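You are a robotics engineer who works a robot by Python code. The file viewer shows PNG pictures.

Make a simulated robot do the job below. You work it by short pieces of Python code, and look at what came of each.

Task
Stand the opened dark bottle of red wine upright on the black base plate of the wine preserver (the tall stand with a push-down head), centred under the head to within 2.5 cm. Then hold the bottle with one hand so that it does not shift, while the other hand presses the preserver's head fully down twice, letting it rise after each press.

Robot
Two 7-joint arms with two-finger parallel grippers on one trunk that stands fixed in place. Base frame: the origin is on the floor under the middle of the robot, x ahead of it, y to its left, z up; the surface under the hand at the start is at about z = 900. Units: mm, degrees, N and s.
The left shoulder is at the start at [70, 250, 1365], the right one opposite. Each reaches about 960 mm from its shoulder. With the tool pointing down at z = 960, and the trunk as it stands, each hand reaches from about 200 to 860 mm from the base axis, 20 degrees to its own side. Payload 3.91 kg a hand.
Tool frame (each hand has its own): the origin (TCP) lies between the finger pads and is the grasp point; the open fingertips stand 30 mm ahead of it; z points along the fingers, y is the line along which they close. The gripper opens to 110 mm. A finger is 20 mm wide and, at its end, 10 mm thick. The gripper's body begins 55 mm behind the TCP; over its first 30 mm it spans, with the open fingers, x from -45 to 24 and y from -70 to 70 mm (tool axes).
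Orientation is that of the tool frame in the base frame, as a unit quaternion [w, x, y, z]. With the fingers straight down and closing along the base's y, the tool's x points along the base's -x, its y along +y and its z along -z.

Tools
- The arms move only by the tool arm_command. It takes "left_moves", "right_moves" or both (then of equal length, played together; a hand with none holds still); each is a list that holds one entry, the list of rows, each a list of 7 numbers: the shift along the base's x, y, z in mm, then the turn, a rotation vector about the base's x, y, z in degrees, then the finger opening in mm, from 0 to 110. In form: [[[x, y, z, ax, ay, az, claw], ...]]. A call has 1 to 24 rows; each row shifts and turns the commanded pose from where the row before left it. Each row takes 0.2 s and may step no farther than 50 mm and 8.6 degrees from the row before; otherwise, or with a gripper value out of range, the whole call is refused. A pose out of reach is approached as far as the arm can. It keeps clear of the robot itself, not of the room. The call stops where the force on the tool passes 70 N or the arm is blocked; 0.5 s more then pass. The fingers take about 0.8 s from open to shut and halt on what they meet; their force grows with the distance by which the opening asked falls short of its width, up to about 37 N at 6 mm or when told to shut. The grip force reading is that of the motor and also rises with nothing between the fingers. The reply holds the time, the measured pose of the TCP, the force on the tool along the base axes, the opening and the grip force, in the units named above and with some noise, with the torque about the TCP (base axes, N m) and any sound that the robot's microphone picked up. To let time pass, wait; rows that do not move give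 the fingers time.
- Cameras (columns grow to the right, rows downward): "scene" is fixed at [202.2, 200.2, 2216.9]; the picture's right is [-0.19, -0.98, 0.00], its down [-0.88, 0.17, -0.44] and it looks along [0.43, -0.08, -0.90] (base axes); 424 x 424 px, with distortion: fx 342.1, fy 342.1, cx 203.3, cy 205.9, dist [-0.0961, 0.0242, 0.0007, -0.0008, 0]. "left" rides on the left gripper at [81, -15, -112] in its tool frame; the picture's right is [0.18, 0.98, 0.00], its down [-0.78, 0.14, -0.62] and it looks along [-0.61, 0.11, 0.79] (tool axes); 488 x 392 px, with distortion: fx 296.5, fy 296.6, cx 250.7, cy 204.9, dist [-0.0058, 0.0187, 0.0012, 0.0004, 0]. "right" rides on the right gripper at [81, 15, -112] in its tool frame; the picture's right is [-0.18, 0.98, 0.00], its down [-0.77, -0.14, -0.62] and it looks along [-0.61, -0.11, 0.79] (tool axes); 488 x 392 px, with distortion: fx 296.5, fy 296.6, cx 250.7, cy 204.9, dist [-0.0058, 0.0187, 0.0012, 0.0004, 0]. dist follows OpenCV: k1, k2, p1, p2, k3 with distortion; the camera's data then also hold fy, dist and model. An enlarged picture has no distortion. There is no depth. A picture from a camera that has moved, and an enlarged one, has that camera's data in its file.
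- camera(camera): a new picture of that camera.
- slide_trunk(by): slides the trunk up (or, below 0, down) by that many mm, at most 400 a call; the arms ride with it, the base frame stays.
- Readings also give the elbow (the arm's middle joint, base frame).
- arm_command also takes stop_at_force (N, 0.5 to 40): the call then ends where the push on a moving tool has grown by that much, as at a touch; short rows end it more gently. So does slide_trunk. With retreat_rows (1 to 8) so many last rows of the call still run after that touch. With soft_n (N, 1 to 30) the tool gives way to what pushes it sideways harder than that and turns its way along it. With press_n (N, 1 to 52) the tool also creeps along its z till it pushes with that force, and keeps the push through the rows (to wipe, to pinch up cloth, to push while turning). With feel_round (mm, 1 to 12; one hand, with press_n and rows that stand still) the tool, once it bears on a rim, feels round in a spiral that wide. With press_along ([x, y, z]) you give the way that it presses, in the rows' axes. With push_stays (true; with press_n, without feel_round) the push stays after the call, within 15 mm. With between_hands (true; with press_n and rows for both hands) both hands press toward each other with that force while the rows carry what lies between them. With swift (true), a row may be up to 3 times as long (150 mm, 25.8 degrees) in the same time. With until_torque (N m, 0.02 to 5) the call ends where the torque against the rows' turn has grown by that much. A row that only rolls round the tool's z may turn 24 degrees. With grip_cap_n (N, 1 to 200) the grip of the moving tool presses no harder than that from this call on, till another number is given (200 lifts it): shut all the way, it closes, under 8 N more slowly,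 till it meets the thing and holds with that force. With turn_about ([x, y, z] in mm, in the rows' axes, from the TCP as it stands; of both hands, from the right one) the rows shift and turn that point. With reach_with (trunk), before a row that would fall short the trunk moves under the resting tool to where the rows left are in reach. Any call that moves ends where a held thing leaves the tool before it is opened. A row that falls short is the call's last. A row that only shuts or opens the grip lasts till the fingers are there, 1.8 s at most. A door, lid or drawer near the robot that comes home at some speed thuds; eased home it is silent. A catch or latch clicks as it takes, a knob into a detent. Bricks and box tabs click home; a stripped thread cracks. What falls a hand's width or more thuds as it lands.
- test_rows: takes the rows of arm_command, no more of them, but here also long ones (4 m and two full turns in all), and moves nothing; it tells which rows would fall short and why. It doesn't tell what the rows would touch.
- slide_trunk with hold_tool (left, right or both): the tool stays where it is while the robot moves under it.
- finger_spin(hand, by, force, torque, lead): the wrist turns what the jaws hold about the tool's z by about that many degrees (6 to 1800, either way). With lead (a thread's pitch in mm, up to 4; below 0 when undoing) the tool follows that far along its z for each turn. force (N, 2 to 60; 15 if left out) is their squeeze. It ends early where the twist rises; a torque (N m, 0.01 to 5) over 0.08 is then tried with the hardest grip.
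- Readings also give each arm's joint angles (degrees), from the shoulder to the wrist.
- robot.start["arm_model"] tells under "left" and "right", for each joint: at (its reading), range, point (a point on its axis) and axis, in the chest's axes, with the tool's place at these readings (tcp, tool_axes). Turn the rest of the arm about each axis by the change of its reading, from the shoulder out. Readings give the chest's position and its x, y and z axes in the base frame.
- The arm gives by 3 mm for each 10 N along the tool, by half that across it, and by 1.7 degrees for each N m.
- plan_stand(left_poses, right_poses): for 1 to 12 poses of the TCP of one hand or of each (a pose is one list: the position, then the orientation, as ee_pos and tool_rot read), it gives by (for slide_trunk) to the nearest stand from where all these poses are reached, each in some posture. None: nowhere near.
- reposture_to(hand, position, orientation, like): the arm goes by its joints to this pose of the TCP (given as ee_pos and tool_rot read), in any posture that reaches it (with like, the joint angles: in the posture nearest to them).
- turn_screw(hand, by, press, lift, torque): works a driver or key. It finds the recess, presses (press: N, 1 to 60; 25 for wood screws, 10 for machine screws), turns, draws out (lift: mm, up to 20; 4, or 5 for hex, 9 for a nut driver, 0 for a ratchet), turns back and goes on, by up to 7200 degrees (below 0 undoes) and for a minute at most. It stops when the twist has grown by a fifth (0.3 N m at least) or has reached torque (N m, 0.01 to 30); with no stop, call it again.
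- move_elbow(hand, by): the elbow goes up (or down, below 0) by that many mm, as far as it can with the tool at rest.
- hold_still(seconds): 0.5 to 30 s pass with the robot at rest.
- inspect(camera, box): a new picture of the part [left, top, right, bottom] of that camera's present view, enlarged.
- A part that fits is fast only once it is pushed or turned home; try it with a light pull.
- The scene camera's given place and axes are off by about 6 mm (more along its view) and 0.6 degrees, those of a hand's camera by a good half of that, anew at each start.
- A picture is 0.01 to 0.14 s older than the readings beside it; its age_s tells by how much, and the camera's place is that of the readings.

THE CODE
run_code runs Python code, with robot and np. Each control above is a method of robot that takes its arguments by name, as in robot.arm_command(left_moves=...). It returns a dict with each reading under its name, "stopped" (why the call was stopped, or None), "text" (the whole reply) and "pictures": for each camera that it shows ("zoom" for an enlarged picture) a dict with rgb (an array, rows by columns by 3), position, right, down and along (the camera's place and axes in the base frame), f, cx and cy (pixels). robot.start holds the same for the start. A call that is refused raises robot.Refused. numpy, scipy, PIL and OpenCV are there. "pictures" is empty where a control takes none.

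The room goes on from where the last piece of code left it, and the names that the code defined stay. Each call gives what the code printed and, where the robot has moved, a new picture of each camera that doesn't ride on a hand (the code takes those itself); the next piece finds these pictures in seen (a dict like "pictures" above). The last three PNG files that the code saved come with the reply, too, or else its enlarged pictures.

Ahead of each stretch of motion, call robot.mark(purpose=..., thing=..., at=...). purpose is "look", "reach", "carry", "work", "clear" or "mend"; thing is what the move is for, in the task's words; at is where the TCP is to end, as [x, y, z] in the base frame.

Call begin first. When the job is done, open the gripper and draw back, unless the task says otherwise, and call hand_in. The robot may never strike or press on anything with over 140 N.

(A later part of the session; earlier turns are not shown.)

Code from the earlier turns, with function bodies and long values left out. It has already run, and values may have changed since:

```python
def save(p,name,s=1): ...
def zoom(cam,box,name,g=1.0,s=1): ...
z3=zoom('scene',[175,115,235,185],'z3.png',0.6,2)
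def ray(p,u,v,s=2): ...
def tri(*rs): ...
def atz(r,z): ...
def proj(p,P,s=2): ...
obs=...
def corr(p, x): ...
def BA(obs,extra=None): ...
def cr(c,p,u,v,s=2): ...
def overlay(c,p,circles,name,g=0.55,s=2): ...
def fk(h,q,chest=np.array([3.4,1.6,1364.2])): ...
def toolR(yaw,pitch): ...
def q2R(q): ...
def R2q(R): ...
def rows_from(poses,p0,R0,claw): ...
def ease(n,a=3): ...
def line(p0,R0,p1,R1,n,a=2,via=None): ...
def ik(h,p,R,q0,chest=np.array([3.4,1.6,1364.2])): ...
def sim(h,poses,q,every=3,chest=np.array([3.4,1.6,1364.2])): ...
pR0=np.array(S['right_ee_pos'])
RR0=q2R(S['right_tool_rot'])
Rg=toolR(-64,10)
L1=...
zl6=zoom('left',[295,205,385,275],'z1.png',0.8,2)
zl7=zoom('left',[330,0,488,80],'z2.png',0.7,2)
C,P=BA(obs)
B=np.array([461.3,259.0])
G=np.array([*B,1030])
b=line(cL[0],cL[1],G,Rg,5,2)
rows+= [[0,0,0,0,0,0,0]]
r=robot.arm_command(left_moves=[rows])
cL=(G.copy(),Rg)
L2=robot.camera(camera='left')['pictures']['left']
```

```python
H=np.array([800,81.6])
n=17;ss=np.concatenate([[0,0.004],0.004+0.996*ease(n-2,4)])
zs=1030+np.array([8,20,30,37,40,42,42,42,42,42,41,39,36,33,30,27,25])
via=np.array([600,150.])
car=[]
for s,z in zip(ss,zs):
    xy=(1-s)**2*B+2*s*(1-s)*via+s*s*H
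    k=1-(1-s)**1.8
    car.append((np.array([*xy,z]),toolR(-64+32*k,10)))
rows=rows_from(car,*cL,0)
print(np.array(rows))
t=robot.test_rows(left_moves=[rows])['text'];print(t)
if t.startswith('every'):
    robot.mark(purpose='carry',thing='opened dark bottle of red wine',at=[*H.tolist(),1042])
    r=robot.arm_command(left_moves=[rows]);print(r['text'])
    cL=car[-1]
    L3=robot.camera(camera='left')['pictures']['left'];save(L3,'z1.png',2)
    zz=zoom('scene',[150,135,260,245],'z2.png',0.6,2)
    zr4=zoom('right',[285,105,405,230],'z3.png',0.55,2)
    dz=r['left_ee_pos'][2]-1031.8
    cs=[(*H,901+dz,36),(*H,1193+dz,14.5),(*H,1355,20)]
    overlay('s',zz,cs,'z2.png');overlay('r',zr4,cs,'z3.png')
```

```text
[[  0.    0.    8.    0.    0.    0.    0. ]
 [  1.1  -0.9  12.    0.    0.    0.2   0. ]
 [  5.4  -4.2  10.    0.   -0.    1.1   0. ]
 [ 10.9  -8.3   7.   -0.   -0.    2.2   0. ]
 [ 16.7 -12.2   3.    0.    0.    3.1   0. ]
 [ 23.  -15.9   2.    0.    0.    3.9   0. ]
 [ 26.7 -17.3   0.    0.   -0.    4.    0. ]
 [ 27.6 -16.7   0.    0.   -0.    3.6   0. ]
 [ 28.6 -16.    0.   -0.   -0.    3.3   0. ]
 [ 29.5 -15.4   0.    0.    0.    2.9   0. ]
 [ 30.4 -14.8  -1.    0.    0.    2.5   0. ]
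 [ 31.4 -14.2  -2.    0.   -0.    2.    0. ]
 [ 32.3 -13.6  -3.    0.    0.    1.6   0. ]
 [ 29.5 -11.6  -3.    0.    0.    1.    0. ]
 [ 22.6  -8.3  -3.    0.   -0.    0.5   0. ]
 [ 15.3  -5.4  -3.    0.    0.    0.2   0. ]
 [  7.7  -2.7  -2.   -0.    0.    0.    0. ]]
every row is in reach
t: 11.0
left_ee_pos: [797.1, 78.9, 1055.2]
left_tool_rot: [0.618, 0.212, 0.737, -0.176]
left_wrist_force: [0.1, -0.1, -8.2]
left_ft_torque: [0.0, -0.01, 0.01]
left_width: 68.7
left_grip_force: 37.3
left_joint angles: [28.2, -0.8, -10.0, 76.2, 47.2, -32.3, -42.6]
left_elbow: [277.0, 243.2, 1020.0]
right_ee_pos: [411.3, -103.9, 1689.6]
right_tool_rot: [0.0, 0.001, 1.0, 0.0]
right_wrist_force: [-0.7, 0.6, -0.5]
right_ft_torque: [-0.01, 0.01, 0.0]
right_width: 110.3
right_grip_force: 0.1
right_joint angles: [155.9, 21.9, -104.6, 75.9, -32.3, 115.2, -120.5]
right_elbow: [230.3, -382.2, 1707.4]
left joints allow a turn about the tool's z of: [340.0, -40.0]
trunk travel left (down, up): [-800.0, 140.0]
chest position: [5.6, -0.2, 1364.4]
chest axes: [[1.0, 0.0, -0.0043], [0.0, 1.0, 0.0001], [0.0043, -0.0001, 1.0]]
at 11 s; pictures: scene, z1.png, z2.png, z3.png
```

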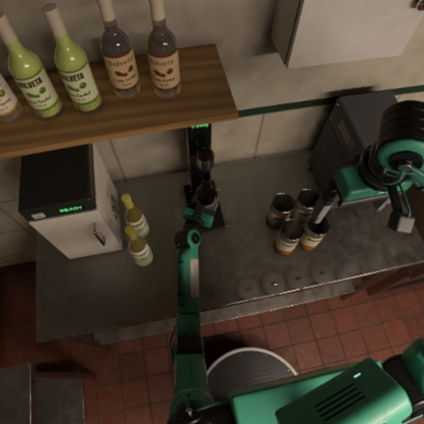

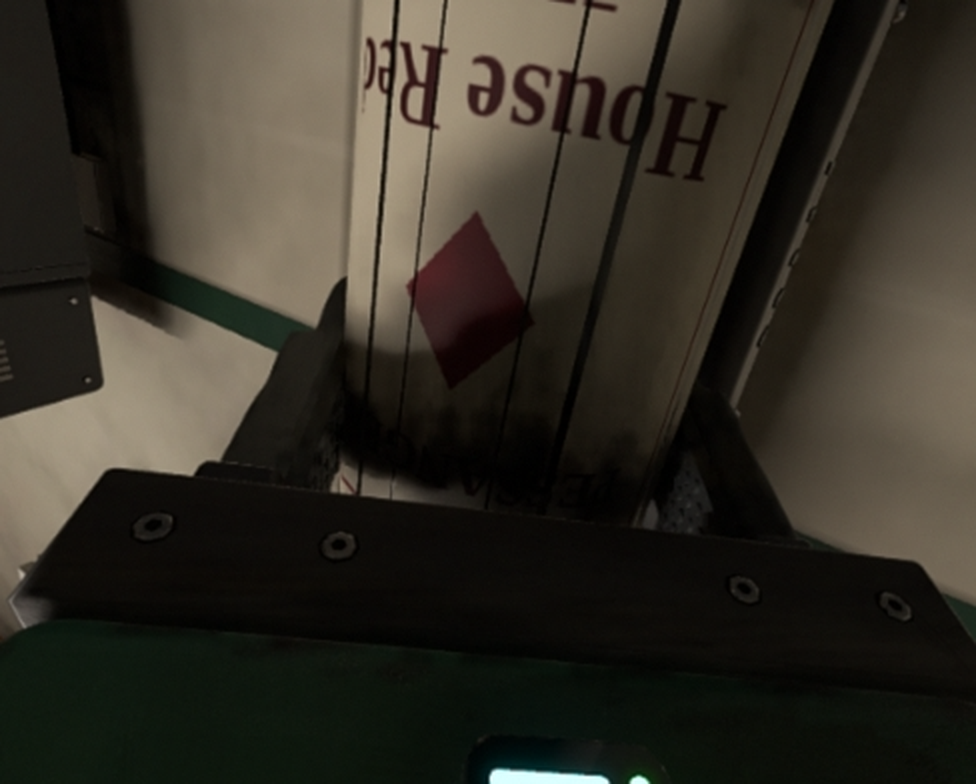

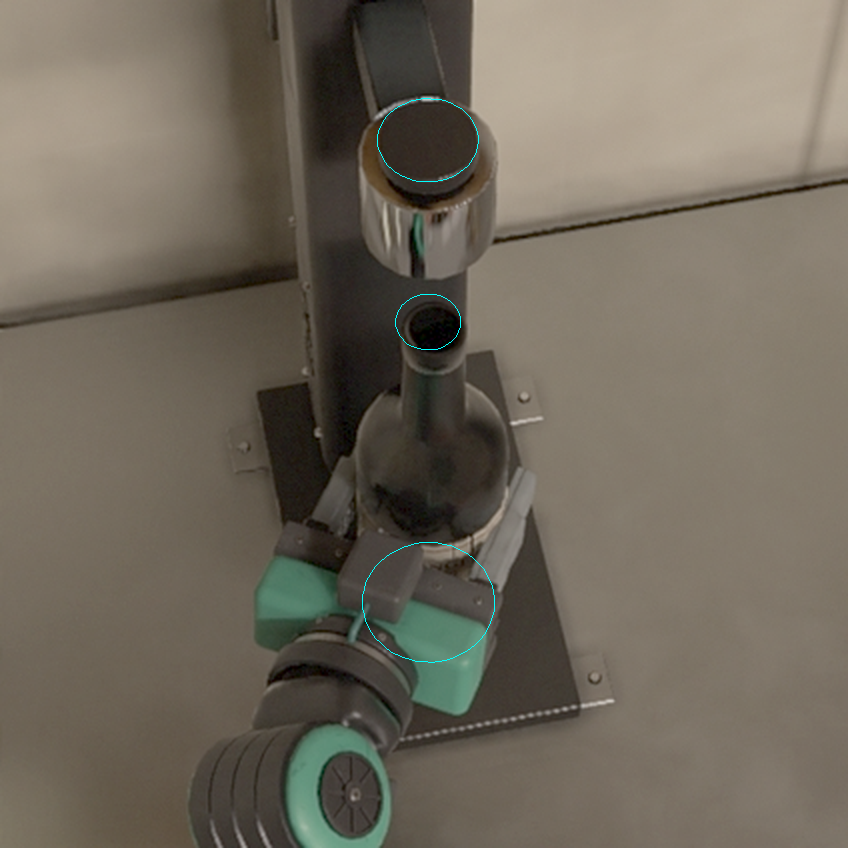

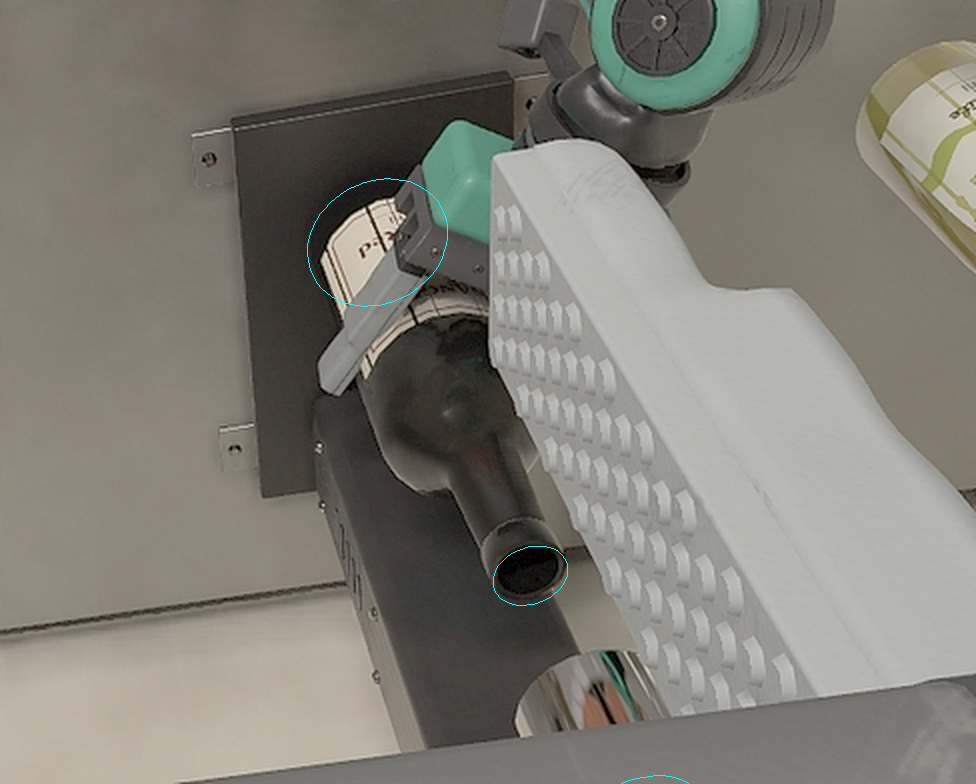

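```python
robot.mark(purpose='carry',thing='opened dark bottle of red wine',at=[800,81.6,1043])
rows=[[1.5,1.5,-4,0,0,0,0],[1,1,-4,0,0,0,0]]+[[0,0,-2,0,0,0,0]]*6
r=robot.arm_command(left_moves=[rows],stop_at_force=6);print(r['text'])
L4=robot.camera(camera='left')['pictures']['left'];save(L4,'z1.png',2)
zz=zoom('scene',[150,135,260,245],'z2.png',0.6,2)
dz=r['left_ee_pos'][2]-1031.8
cs=[(*H,901+dz,36),(*H,1193+dz,14.5),(*H,1355,20)]
overlay('s',zz,cs,'z2.png')
```

```text
t: 12.5
left_ee_pos: [800.8, 79.9, 1046.1]
left_tool_rot: [0.618, 0.21, 0.736, -0.179]
left_wrist_force: [0.1, -0.5, -6.9]
left_ft_torque: [-0.09, -0.01, 0.04]
left_width: 68.7
left_grip_force: 37.1
left_joint angles: [28.4, -0.2, -10.5, 74.6, 49.7, -31.0, -44.2]
left_elbow: [276.7, 246.0, 1023.7]
right_ee_pos: [411.7, -104.1, 1689.4]
right_tool_rot: [0.0, 0.001, 1.0, 0.0]
right_wrist_force: [0.7, 0.6, -0.1]
right_ft_torque: [0.03, -0.01, 0.03]
right_width: 110.3
right_grip_force: 0.0
right_joint angles: [155.9, 21.9, -104.7, 75.8, -32.3, 115.2, -120.5]
right_elbow: [230.3, -382.2, 1707.4]
left joints allow a turn about the tool's z of: [340.0, -50.0]
trunk travel left (down, up): [-800.0, 140.0]
chest position: [5.5, -0.4, 1364.4]
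chest axes: [[1.0, 0.0, -0.0042], [0.0, 1.0, 0.0002], [0.0042, -0.0002, 1.0]]
stopped in row 5 (left hand): the force on the tool changed by as much as was asked; the commanded pose now lies on the row's line, as far along as the tool got
at 12 s; pictures: scene, z1.png, z2.png
```

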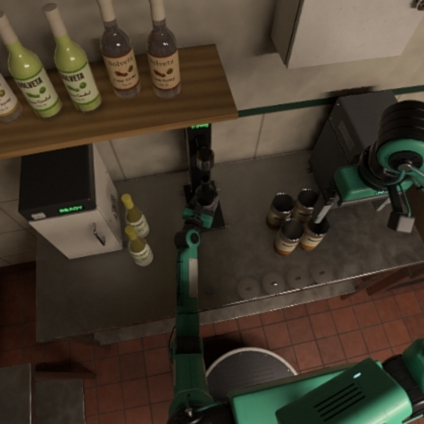

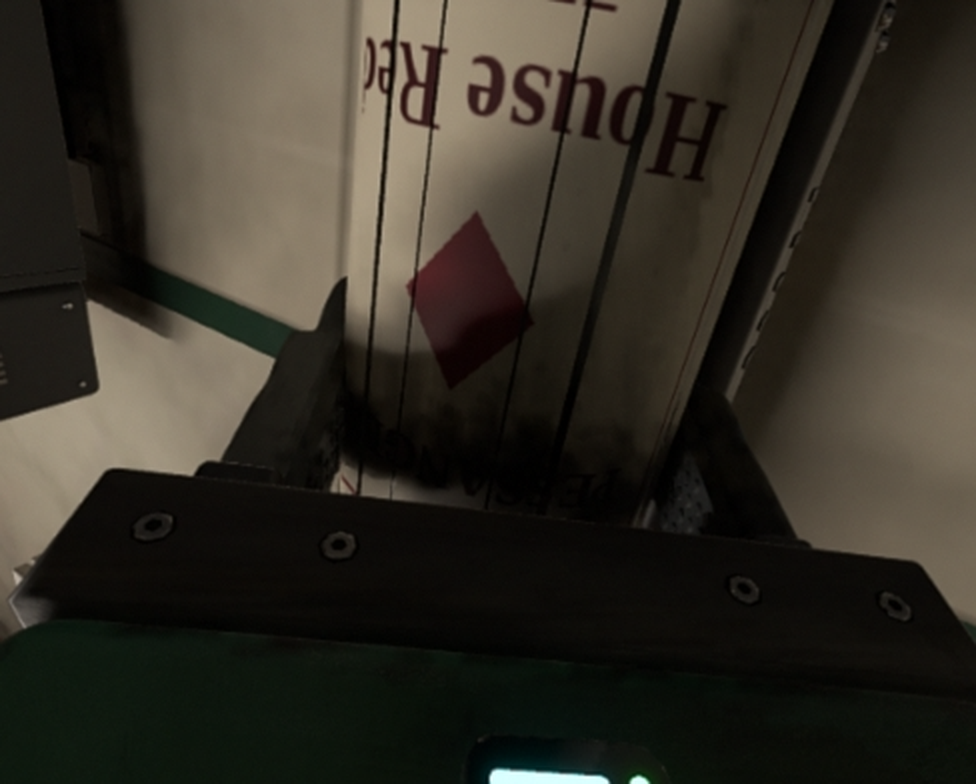

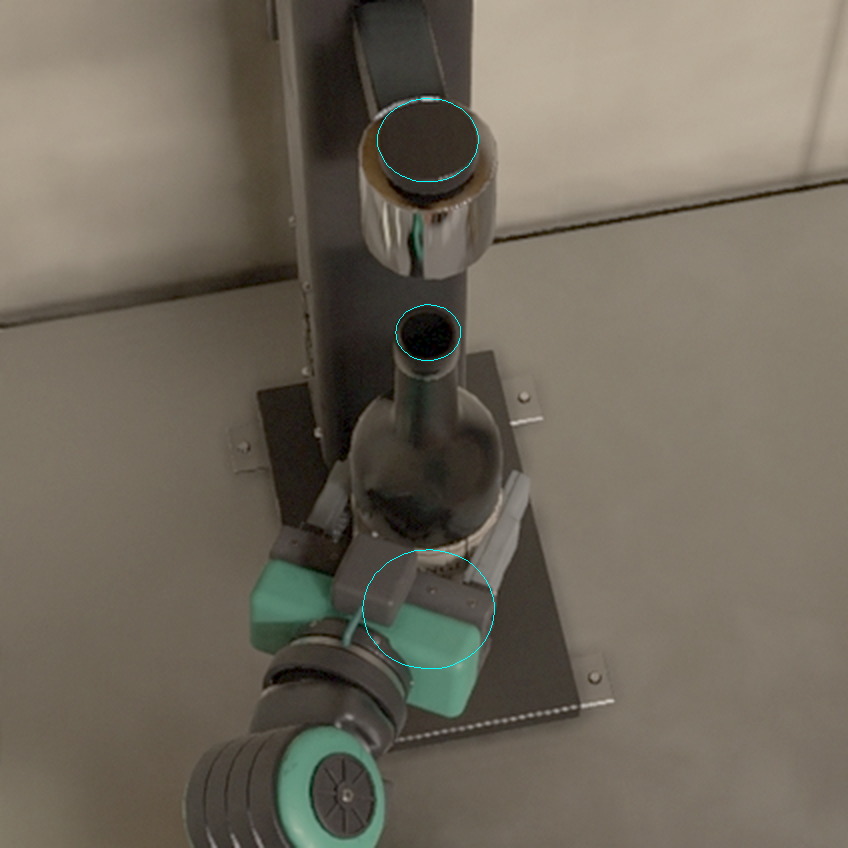

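```python
r=robot.arm_command(left_moves=[[[0,0,-1.7,0,0,0,0]]]);print(r['left_ee_pos'],r['left_wrist_force'],r['left_ft_torque'])
Rp=toolR(25,30);K=np.array([*H,1355.])
edge=Rp.apply([10,0,30]);hor=np.array([np.cos(np.radians(25)),np.sin(np.radians(25)),0])
touch=K-edge+3*hor;top=touch+[0,0,15]
a=line(pR0,RR0,top,Rp,15,3,via=[570,-25,1470])
rows=rows_from(a,pR0,RR0,np.clip(110-12*np.arange(1,16),0,110))
print(touch,np.linalg.norm(np.array(rows)[:,:3],axis=1).max(),np.linalg.norm(np.array(rows)[:,3:6],axis=1).max())
t=robot.test_rows(right_moves=[rows+[[0,0,-110,0,0,0,0]]])['text'];print(t)
if t.startswith('every'):
    robot.mark(purpose='reach',thing="wine preserver's head",at=top.tolist())
    r=robot.arm_command(right_moves=[rows]);print(r['text'])
    cR=(top.copy(),Rp)
    R1=robot.camera(camera='right')['pictures']['right']
    overlay('r',R1,[(*H,1355,20),(*H,1296,28),(*H,1206,14.5)],'z1.png',0.7)
    zz=zoom('scene',[160,110,270,220],'z2.png',0.6,2)
```

```text
[800.5, 80.1, 1046.1] [1.1, 0.7, -2.9] [-0.09, 0.05, 0.01]
[ 783.7   74.  1378.7] 43.36763471917261 5.1936395558778194
every row is in reach
t: 16.6
left_ee_pos: [800.3, 80.4, 1046.0]
left_tool_rot: [0.618, 0.209, 0.737, -0.179]
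left_wrist_force: [0.0, -1.4, 0.9]
left_ft_torque: [-0.1, 0.06, -0.01]
left_width: 68.7
left_grip_force: 37.1
left_joint angles: [28.3, -0.2, -10.5, 74.6, 49.8, -30.9, -44.2]
left_elbow: [276.7, 246.0, 1023.7]
right_ee_pos: [782.4, 72.9, 1392.2]
right_tool_rot: [0.486, -0.188, 0.847, 0.109]
right_wrist_force: [-0.2, 0.3, 0.1]
right_ft_torque: [0.05, 0.0, 0.0]
right_width: 0.3
right_grip_force: 28.4
right_joint angles: [122.5, 7.9, -121.0, 77.6, -107.5, 32.3, -112.3]
right_elbow: [411.2, -286.4, 1570.2]
right joints allow a turn about the tool's z of: [330.0, -60.0]
trunk travel left (down, up): [-800.0, 140.0]
chest position: [6.8, 0.7, 1365.0]
chest axes: [[1.0, 0.0001, -0.0041], [-0.0001, 1.0, 0.0], [0.0041, 0.0, 1.0]]
at 17 s; pictures: scene, z1.png, z2.png
```

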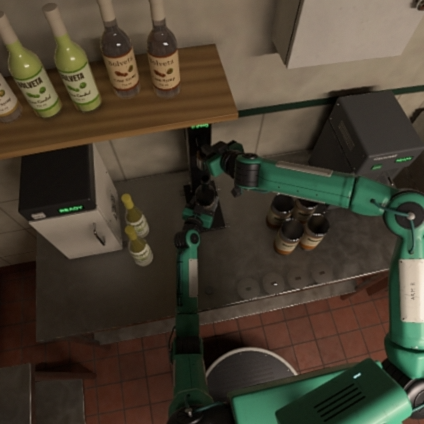

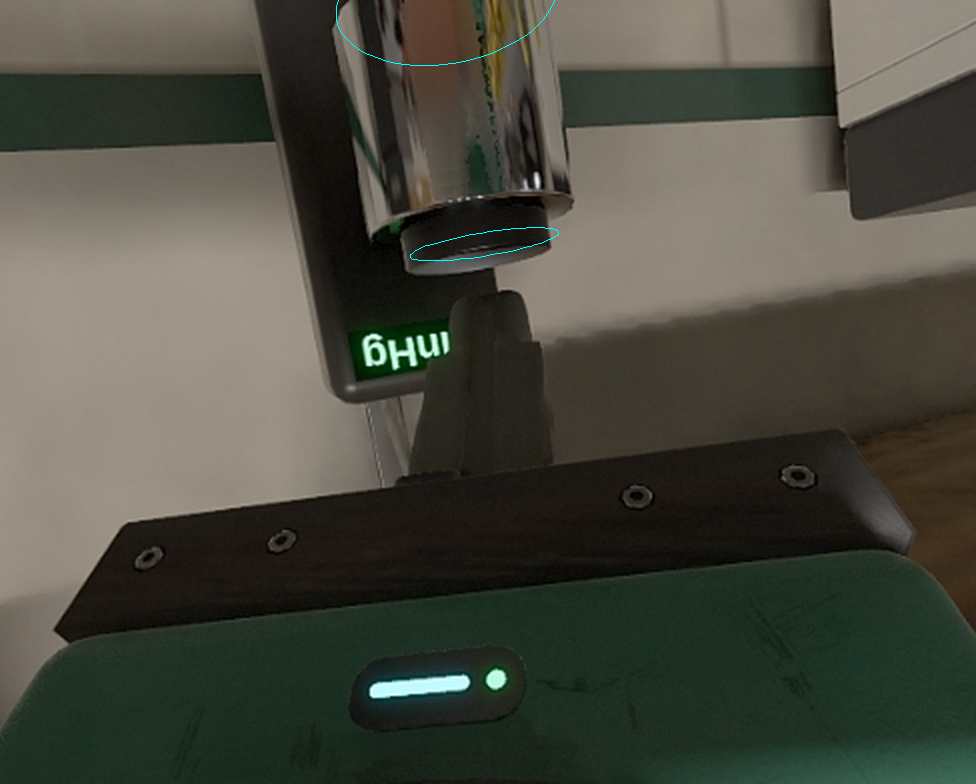

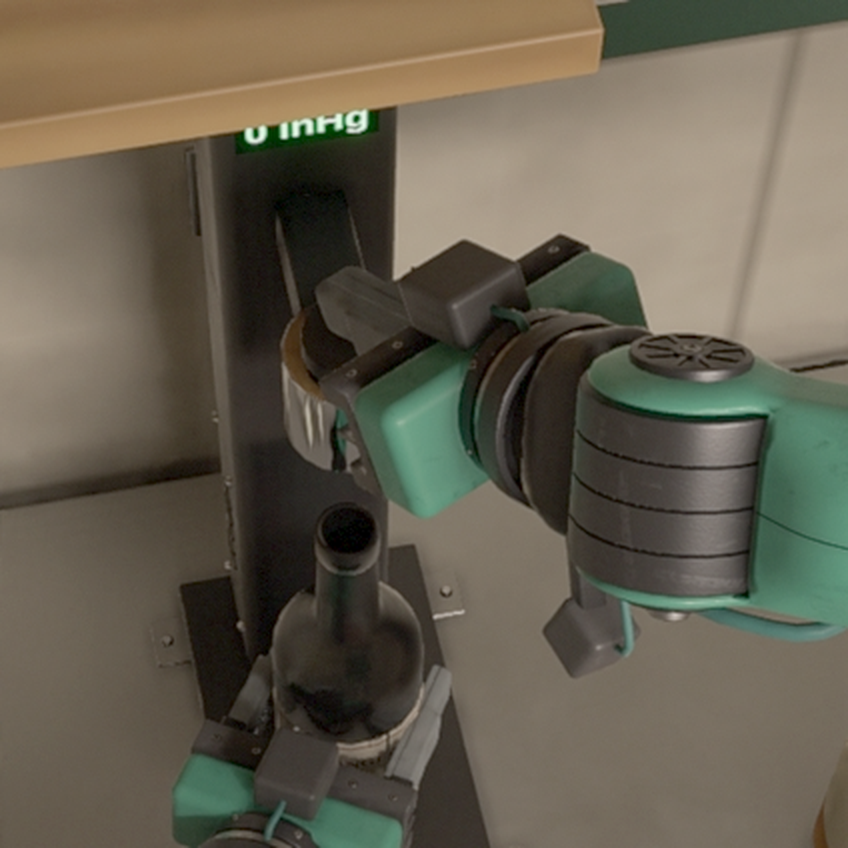

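```python
robot.mark(purpose='work',thing="wine preserver's head",at=[784.7,71.8,1295])
rows=[[1,-2.2,-4.4,0,0,0,0]]+[[0,0,-5,0,0,0,0]]*21
r=robot.arm_command(right_moves=[rows],stop_at_force=38);print(r['text'])
R2=robot.camera(camera='right')['pictures']['right'];save(R2,'z1.png',2)
zz=zoom('scene',[160,110,270,220],'z2.png',0.6,2)
L5=robot.camera(camera='left')['pictures']['left'];save(L5,'z3.png',2)
```

```text
t: 21.3
left_ee_pos: [800.4, 81.8, 1046.8]
left_tool_rot: [0.618, 0.209, 0.736, -0.178]
left_wrist_force: [0.3, -0.5, 1.5]
left_ft_torque: [-0.2, -0.17, -0.08]
left_width: 68.7
left_grip_force: 37.4
left_joint angles: [28.4, -0.2, -10.6, 74.3, 50.1, -30.7, -44.5]
left_elbow: [273.6, 245.6, 1021.0]
right_ee_pos: [785.0, 69.5, 1292.7]
right_tool_rot: [0.496, -0.184, 0.842, 0.109]
right_wrist_force: [3.7, 1.6, 16.9]
right_ft_torque: [0.17, -0.42, 0.02]
right_width: 0.3
right_grip_force: 28.2
right_joint angles: [113.2, 8.7, -121.5, 80.8, -130.4, 32.7, -95.2]
right_elbow: [440.0, -293.6, 1512.5]
right joints allow a turn about the tool's z of: [330.0, -110.0]
trunk travel left (down, up): [-800.0, 140.0]
chest position: [3.1, 0.8, 1366.3]
chest axes: [[1.0, 0.0001, -0.0033], [-0.0001, 1.0, -0.0003], [0.0033, 0.0003, 1.0]]
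at 21 s; pictures: scene, z1.png, z2.png, z3.png
```

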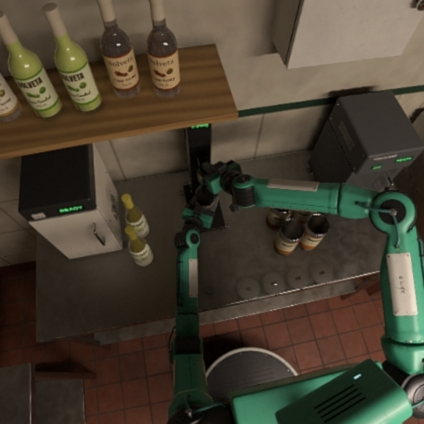

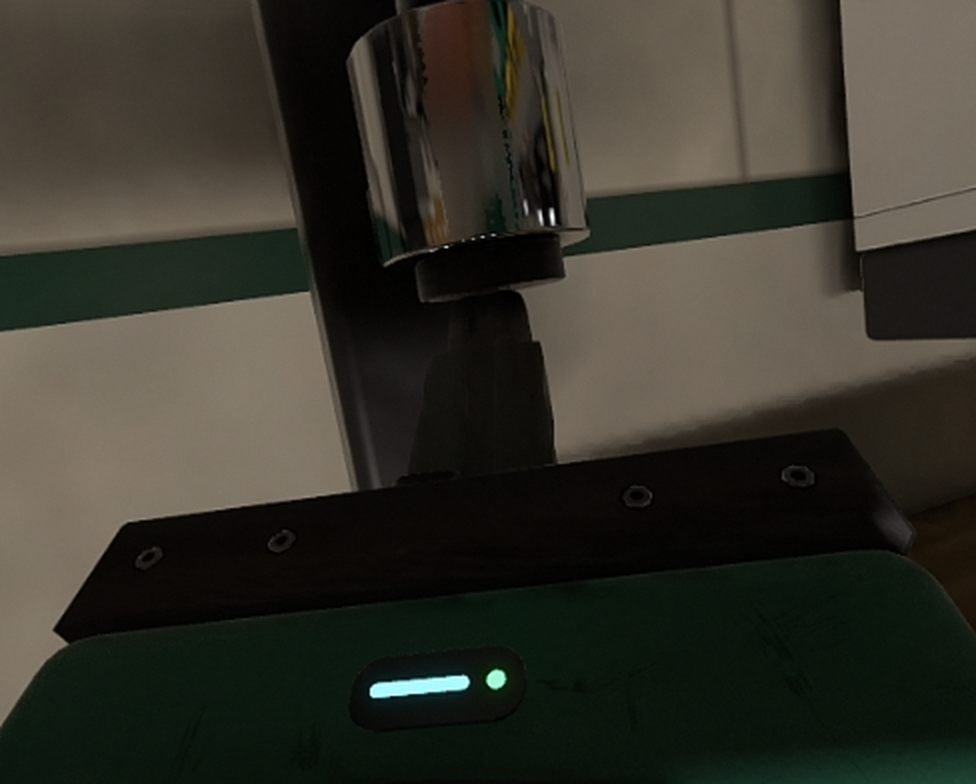

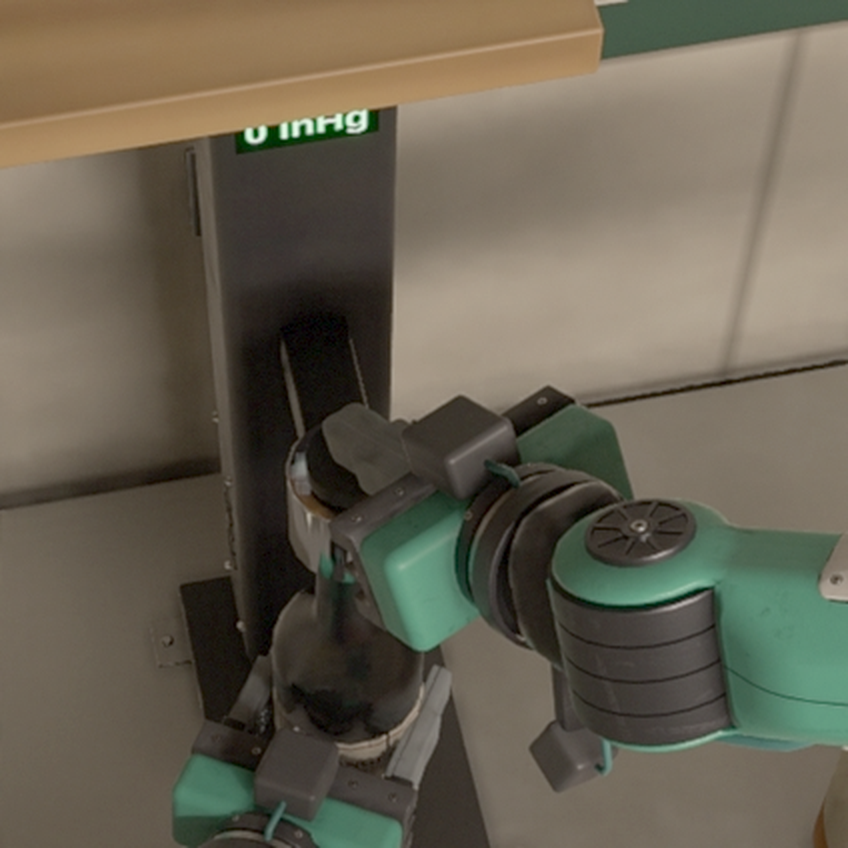

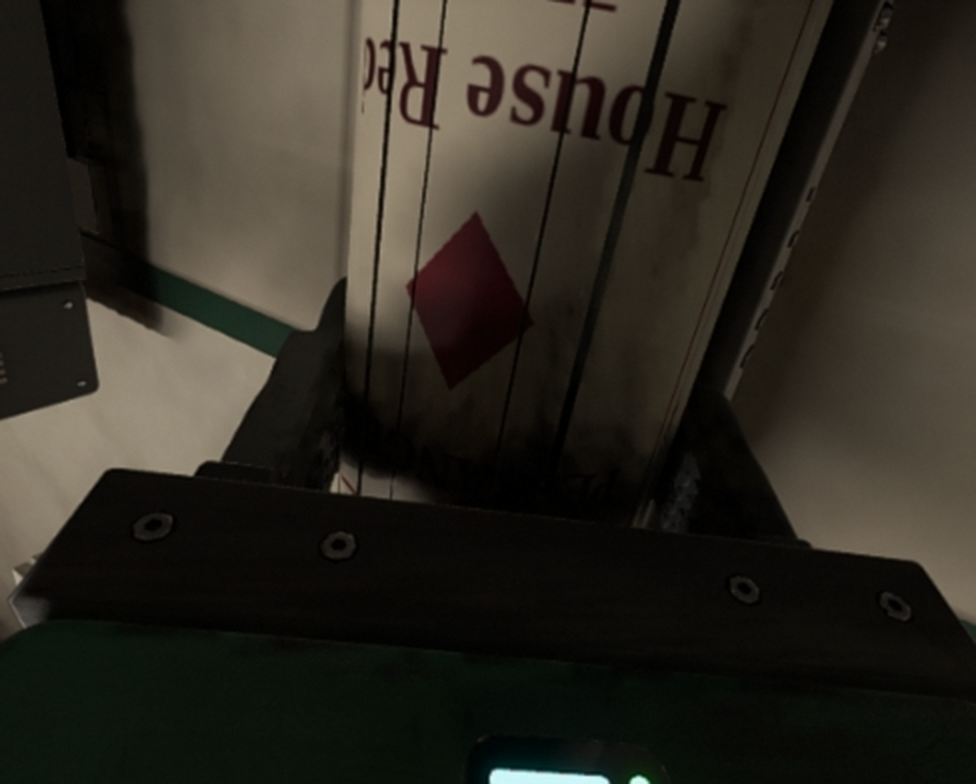

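```python
robot.mark(purpose='work',thing="wine preserver's head",at=[784.7,71.8,1280])
r=robot.arm_command(right_moves=[[[0,0,-3,0,0,0,0]]*12],stop_at_force=12);print(r['text'])
R2=robot.camera(camera='right')['pictures']['right'];save(R2,'z1.png',2)
zz=zoom('scene',[160,110,270,220],'z2.png',0.6,2)
L5=robot.camera(camera='left')['pictures']['left'];save(L5,'z3.png',2)
```

```text
t: 22.6
left_ee_pos: [800.9, 81.8, 1046.8]
left_tool_rot: [0.618, 0.21, 0.736, -0.177]
left_wrist_force: [0.4, -0.7, 0.7]
left_ft_torque: [0.03, 0.05, 0.0]
left_width: 68.7
left_grip_force: 36.8
left_joint angles: [28.5, -0.1, -10.6, 74.3, 50.0, -30.7, -44.5]
left_elbow: [277.6, 244.2, 1023.7]
right_ee_pos: [783.9, 69.2, 1294.2]
right_tool_rot: [0.507, -0.184, 0.835, 0.113]
right_wrist_force: [-1.6, 0.4, 5.4]
right_ft_torque: [0.04, -0.05, 0.02]
right_width: 0.3
right_grip_force: 28.8
right_joint angles: [112.4, 9.3, -120.5, 81.3, -133.8, 33.3, -93.5]
right_elbow: [441.2, -299.3, 1505.1]
right joints allow a turn about the tool's z of: [330.0, -110.0]
trunk travel left (down, up): [-801.0, 139.0]
chest position: [4.8, -0.9, 1364.3]
chest axes: [[1.0, 0.0, -0.0034], [0.0, 1.0, -0.0001], [0.0034, 0.0001, 1.0]]
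stopped in row 4 (right hand): the force on the tool changed by as much as was asked; the commanded pose now lies on the row's line, as far along as the tool got
at 23 s; pictures: scene, z1.png, z2.png, z3.png
```

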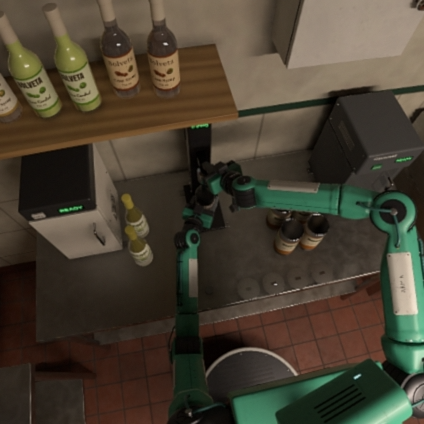

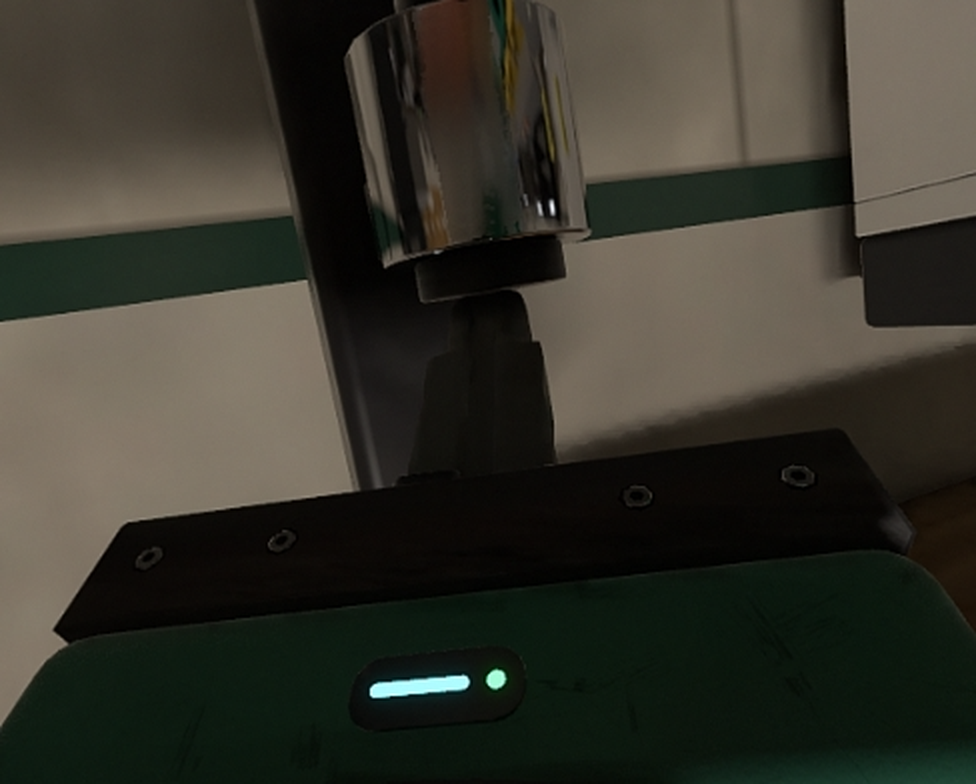

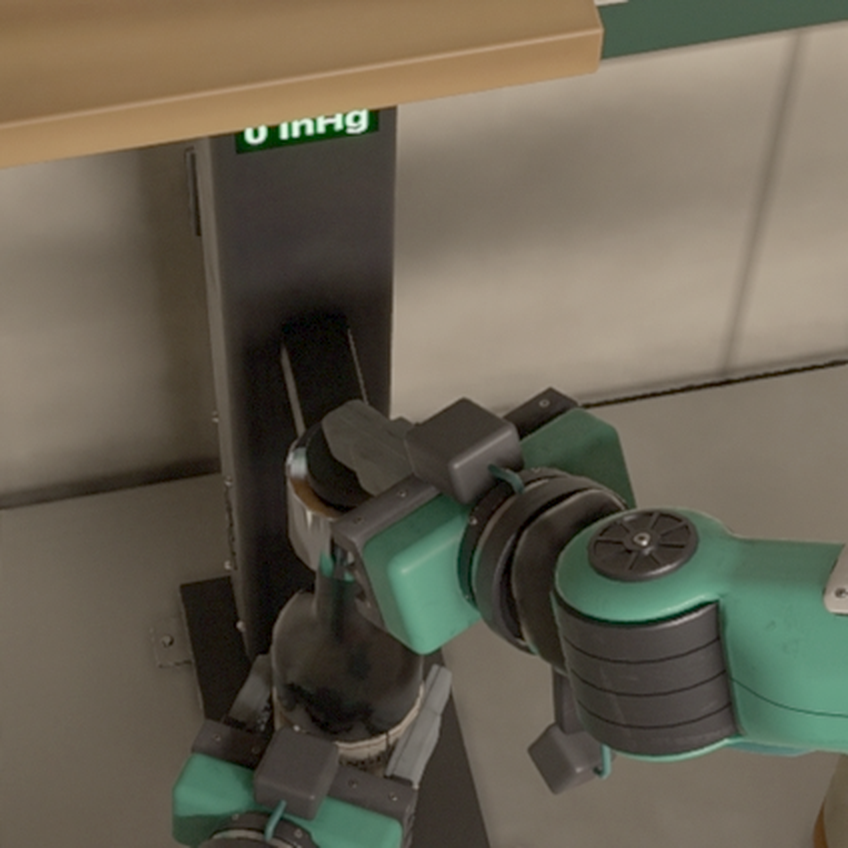

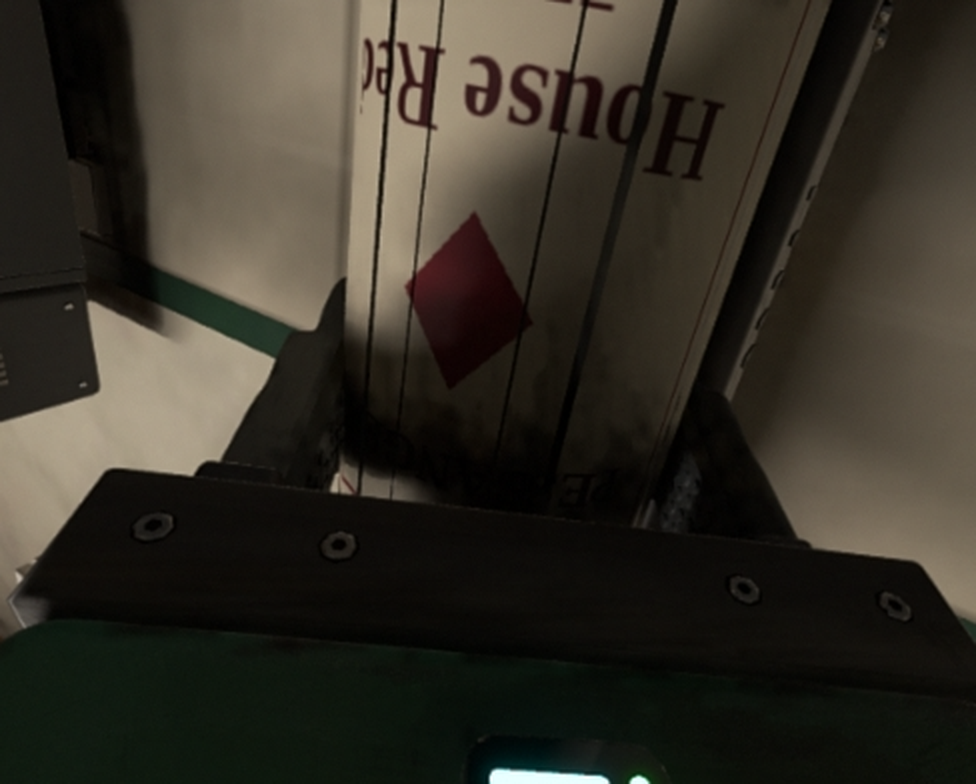

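```python
za=zoom('right',[150,0,310,70],'z1.png',0.5,2)
zb=zoom('scene',[170,120,240,200],'z2.png',0.5,2)
zc=zoom('scene',[185,160,225,200],'z3.png',0.5,2)
print(r['right_ee_pos'],q2R(r['right_tool_rot']).apply([10,0,30]))
```

```text
[783.9, 69.2, 1294.2] [ 19.9   9.3 -22.7]
at 23 s; pictures: z1.png, z2.png, z3.png
```

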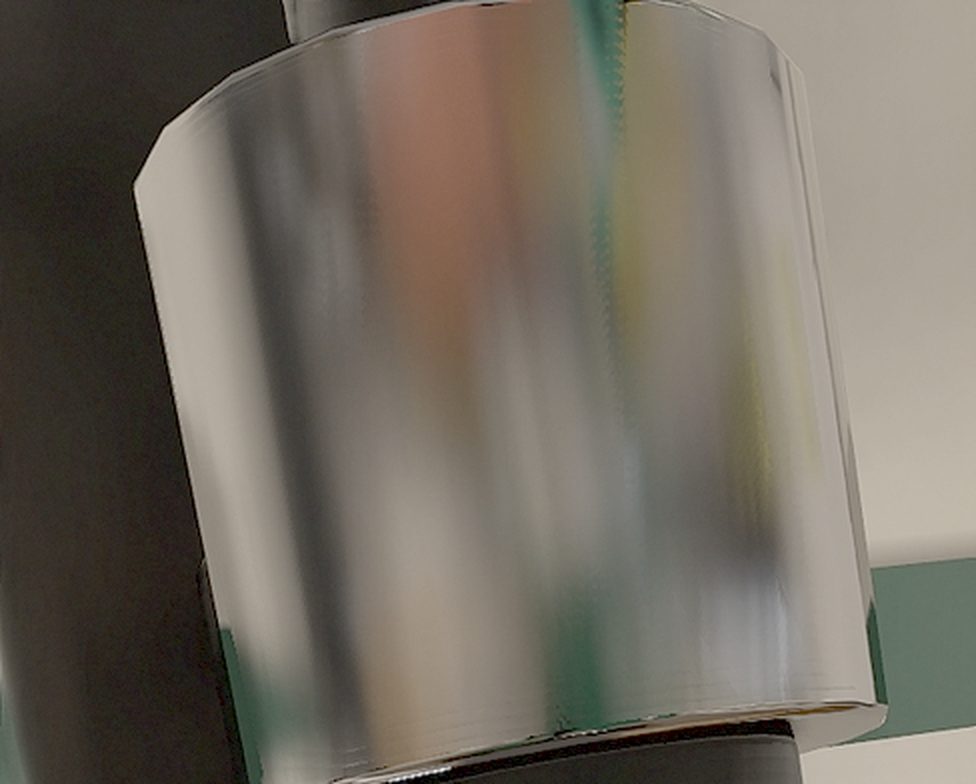

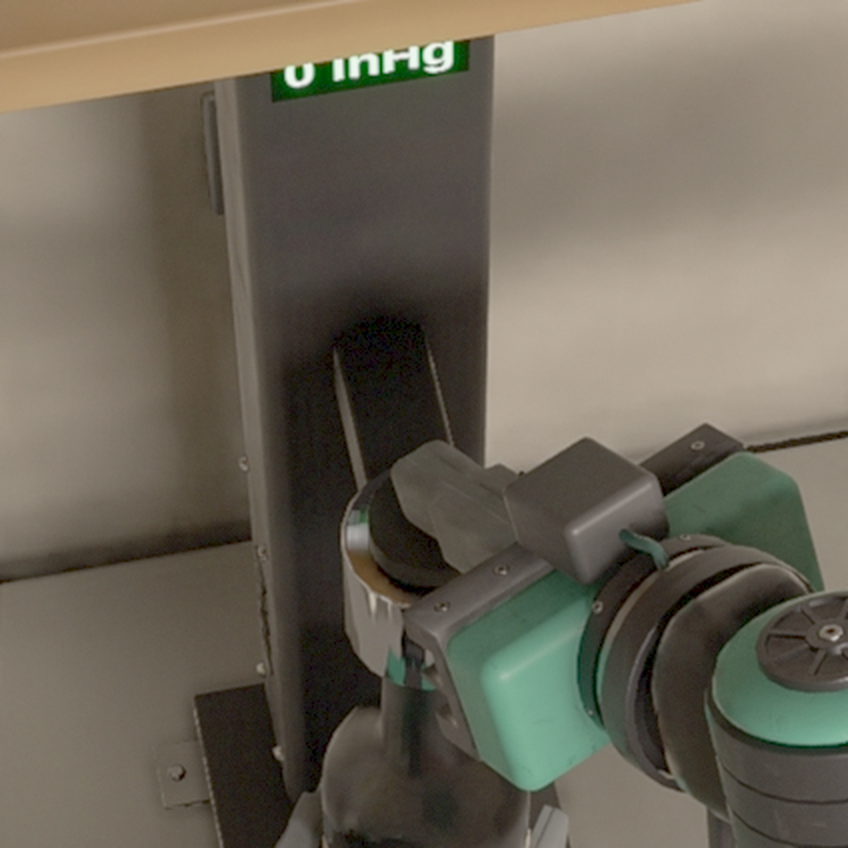

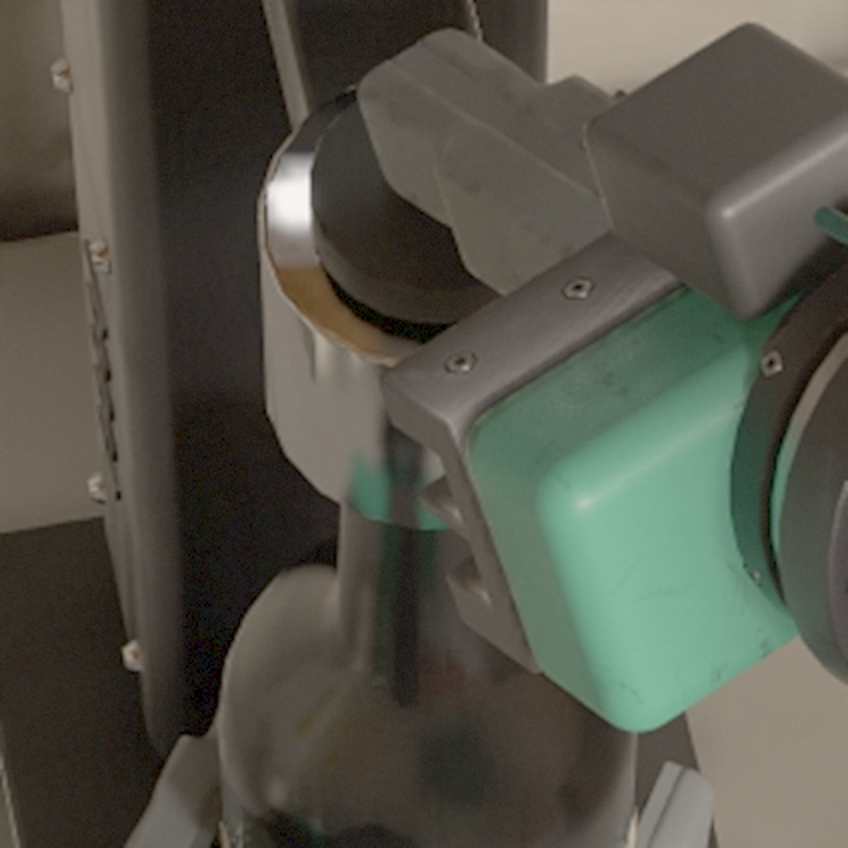

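```python
robot.mark(purpose='work',thing="wine preserver's head",at=[784,70,1392])
d=np.diff(np.concatenate([[0],ease(7,2)]))*100
r=robot.arm_command(right_moves=[[[0,0,float(x),0,0,0,0] for x in d]]);print(r['text'])
R3=robot.camera(camera='right')['pictures']['right'];save(R3,'z1.png',2)
zz=zoom('scene',[160,110,270,220],'z2.png',0.6,2)
```

```text
t: 25.1
left_ee_pos: [800.9, 82.4, 1046.6]
left_tool_rot: [0.618, 0.211, 0.736, -0.177]
left_wrist_force: [-0.4, -0.2, 0.9]
left_ft_torque: [0.02, -0.03, -0.01]
left_width: 68.7
left_grip_force: 37.0
left_joint angles: [28.4, -0.1, -10.6, 74.4, 50.0, -30.7, -44.5]
left_elbow: [277.6, 244.2, 1023.7]
right_ee_pos: [784.1, 69.3, 1393.2]
right_tool_rot: [0.503, -0.185, 0.837, 0.112]
right_wrist_force: [-0.5, -0.2, 0.3]
right_ft_torque: [-0.02, -0.01, -0.04]
right_width: 0.3
right_grip_force: 28.4
right_joint angles: [122.3, 8.6, -121.0, 79.1, -113.7, 31.8, -107.0]
right_elbow: [413.9, -293.2, 1570.5]
right joints allow a turn about the tool's z of: [330.0, -80.0]
trunk travel left (down, up): [-801.0, 139.0]
chest position: [5.2, 0.4, 1365.8]
chest axes: [[1.0, 0.0, -0.0042], [0.0, 1.0, -0.0002], [0.0042, 0.0002, 1.0]]
at 25 s; pictures: scene, z1.png, z2.png
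```

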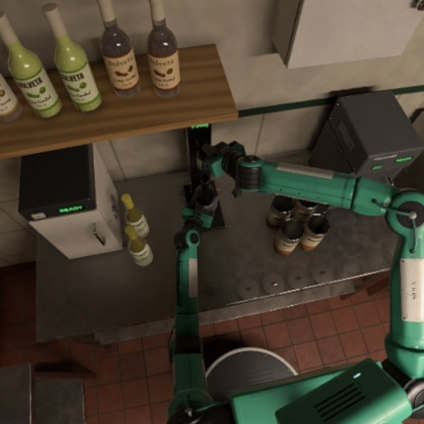

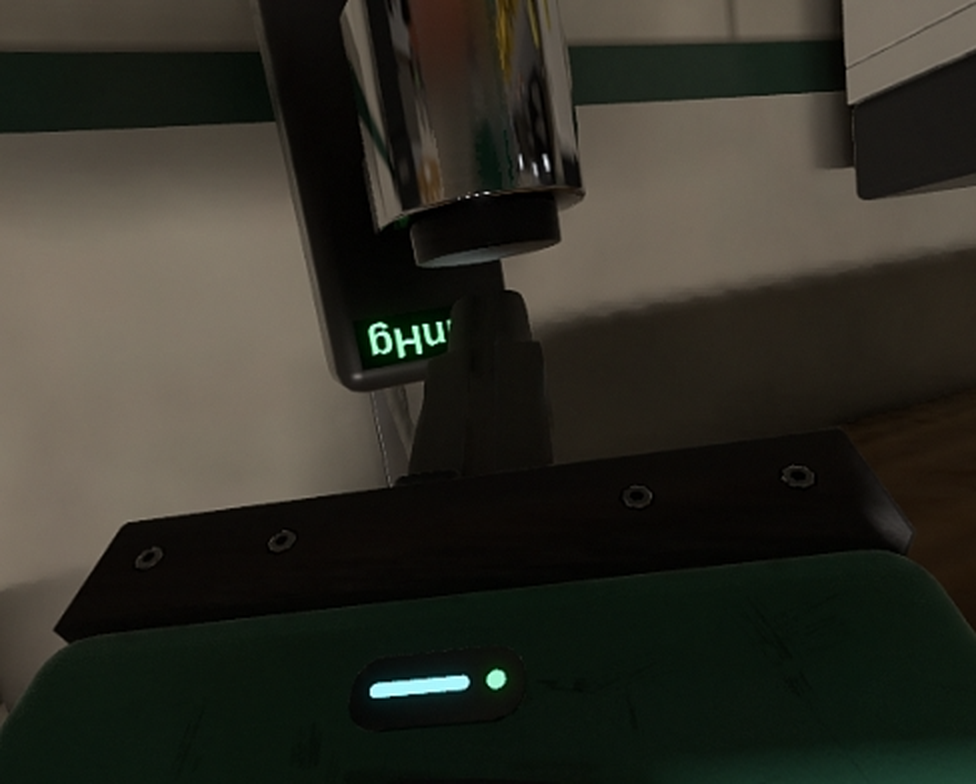

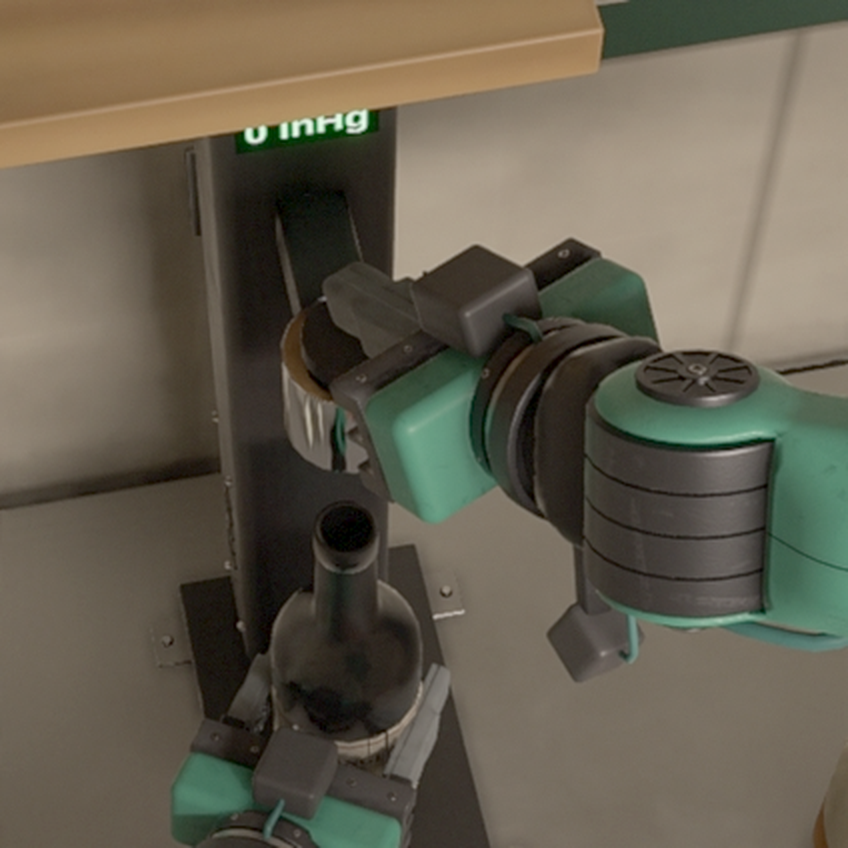

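```python
robot.mark(purpose='work',thing="wine preserver's head",at=[784,70,1291])
r=robot.arm_command(right_moves=[[[0,0,-5.4,0,0,0,0]]*24],stop_at_force=37);print(r['text'])
R4=robot.camera(camera='right')['pictures']['right'];save(R4,'z1.png',2)
zz=zoom('scene',[160,110,270,220],'z2.png',0.6,2)
```

```text
t: 30.8
left_ee_pos: [802.7, 81.4, 1047.4]
left_tool_rot: [0.618, 0.211, 0.736, -0.178]
left_wrist_force: [-1.1, -0.5, 0.5]
left_ft_torque: [0.02, 0.02, 0.05]
left_width: 68.7
left_grip_force: 37.0
left_joint angles: [28.7, 0.0, -10.7, 73.9, 50.4, -30.5, -44.8]
left_elbow: [278.7, 246.2, 1020.9]
right_ee_pos: [785.0, 69.0, 1292.2]
right_tool_rot: [0.525, -0.181, 0.824, 0.115]
right_wrist_force: [-0.3, -1.1, 6.7]
right_ft_torque: [0.06, -0.16, 0.01]
right_width: 0.3
right_grip_force: 28.4
right_joint angles: [110.7, 10.3, -118.9, 82.3, -140.3, 34.7, -89.8]
right_elbow: [442.5, -305.7, 1494.5]
right joints allow a turn about the tool's z of: [330.0, -120.0]
trunk travel left (down, up): [-801.0, 139.0]
chest position: [4.1, -0.6, 1364.8]
chest axes: [[1.0, 0.0, -0.0033], [0.0, 1.0, 0.0], [0.0033, 0.0, 1.0]]
stopped in row 24 (right hand): the force on the tool changed by as much as was asked; the commanded pose now lies on the row's line, as far along as the tool got
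at 31 s; pictures: scene, z1.png, z2.png
```

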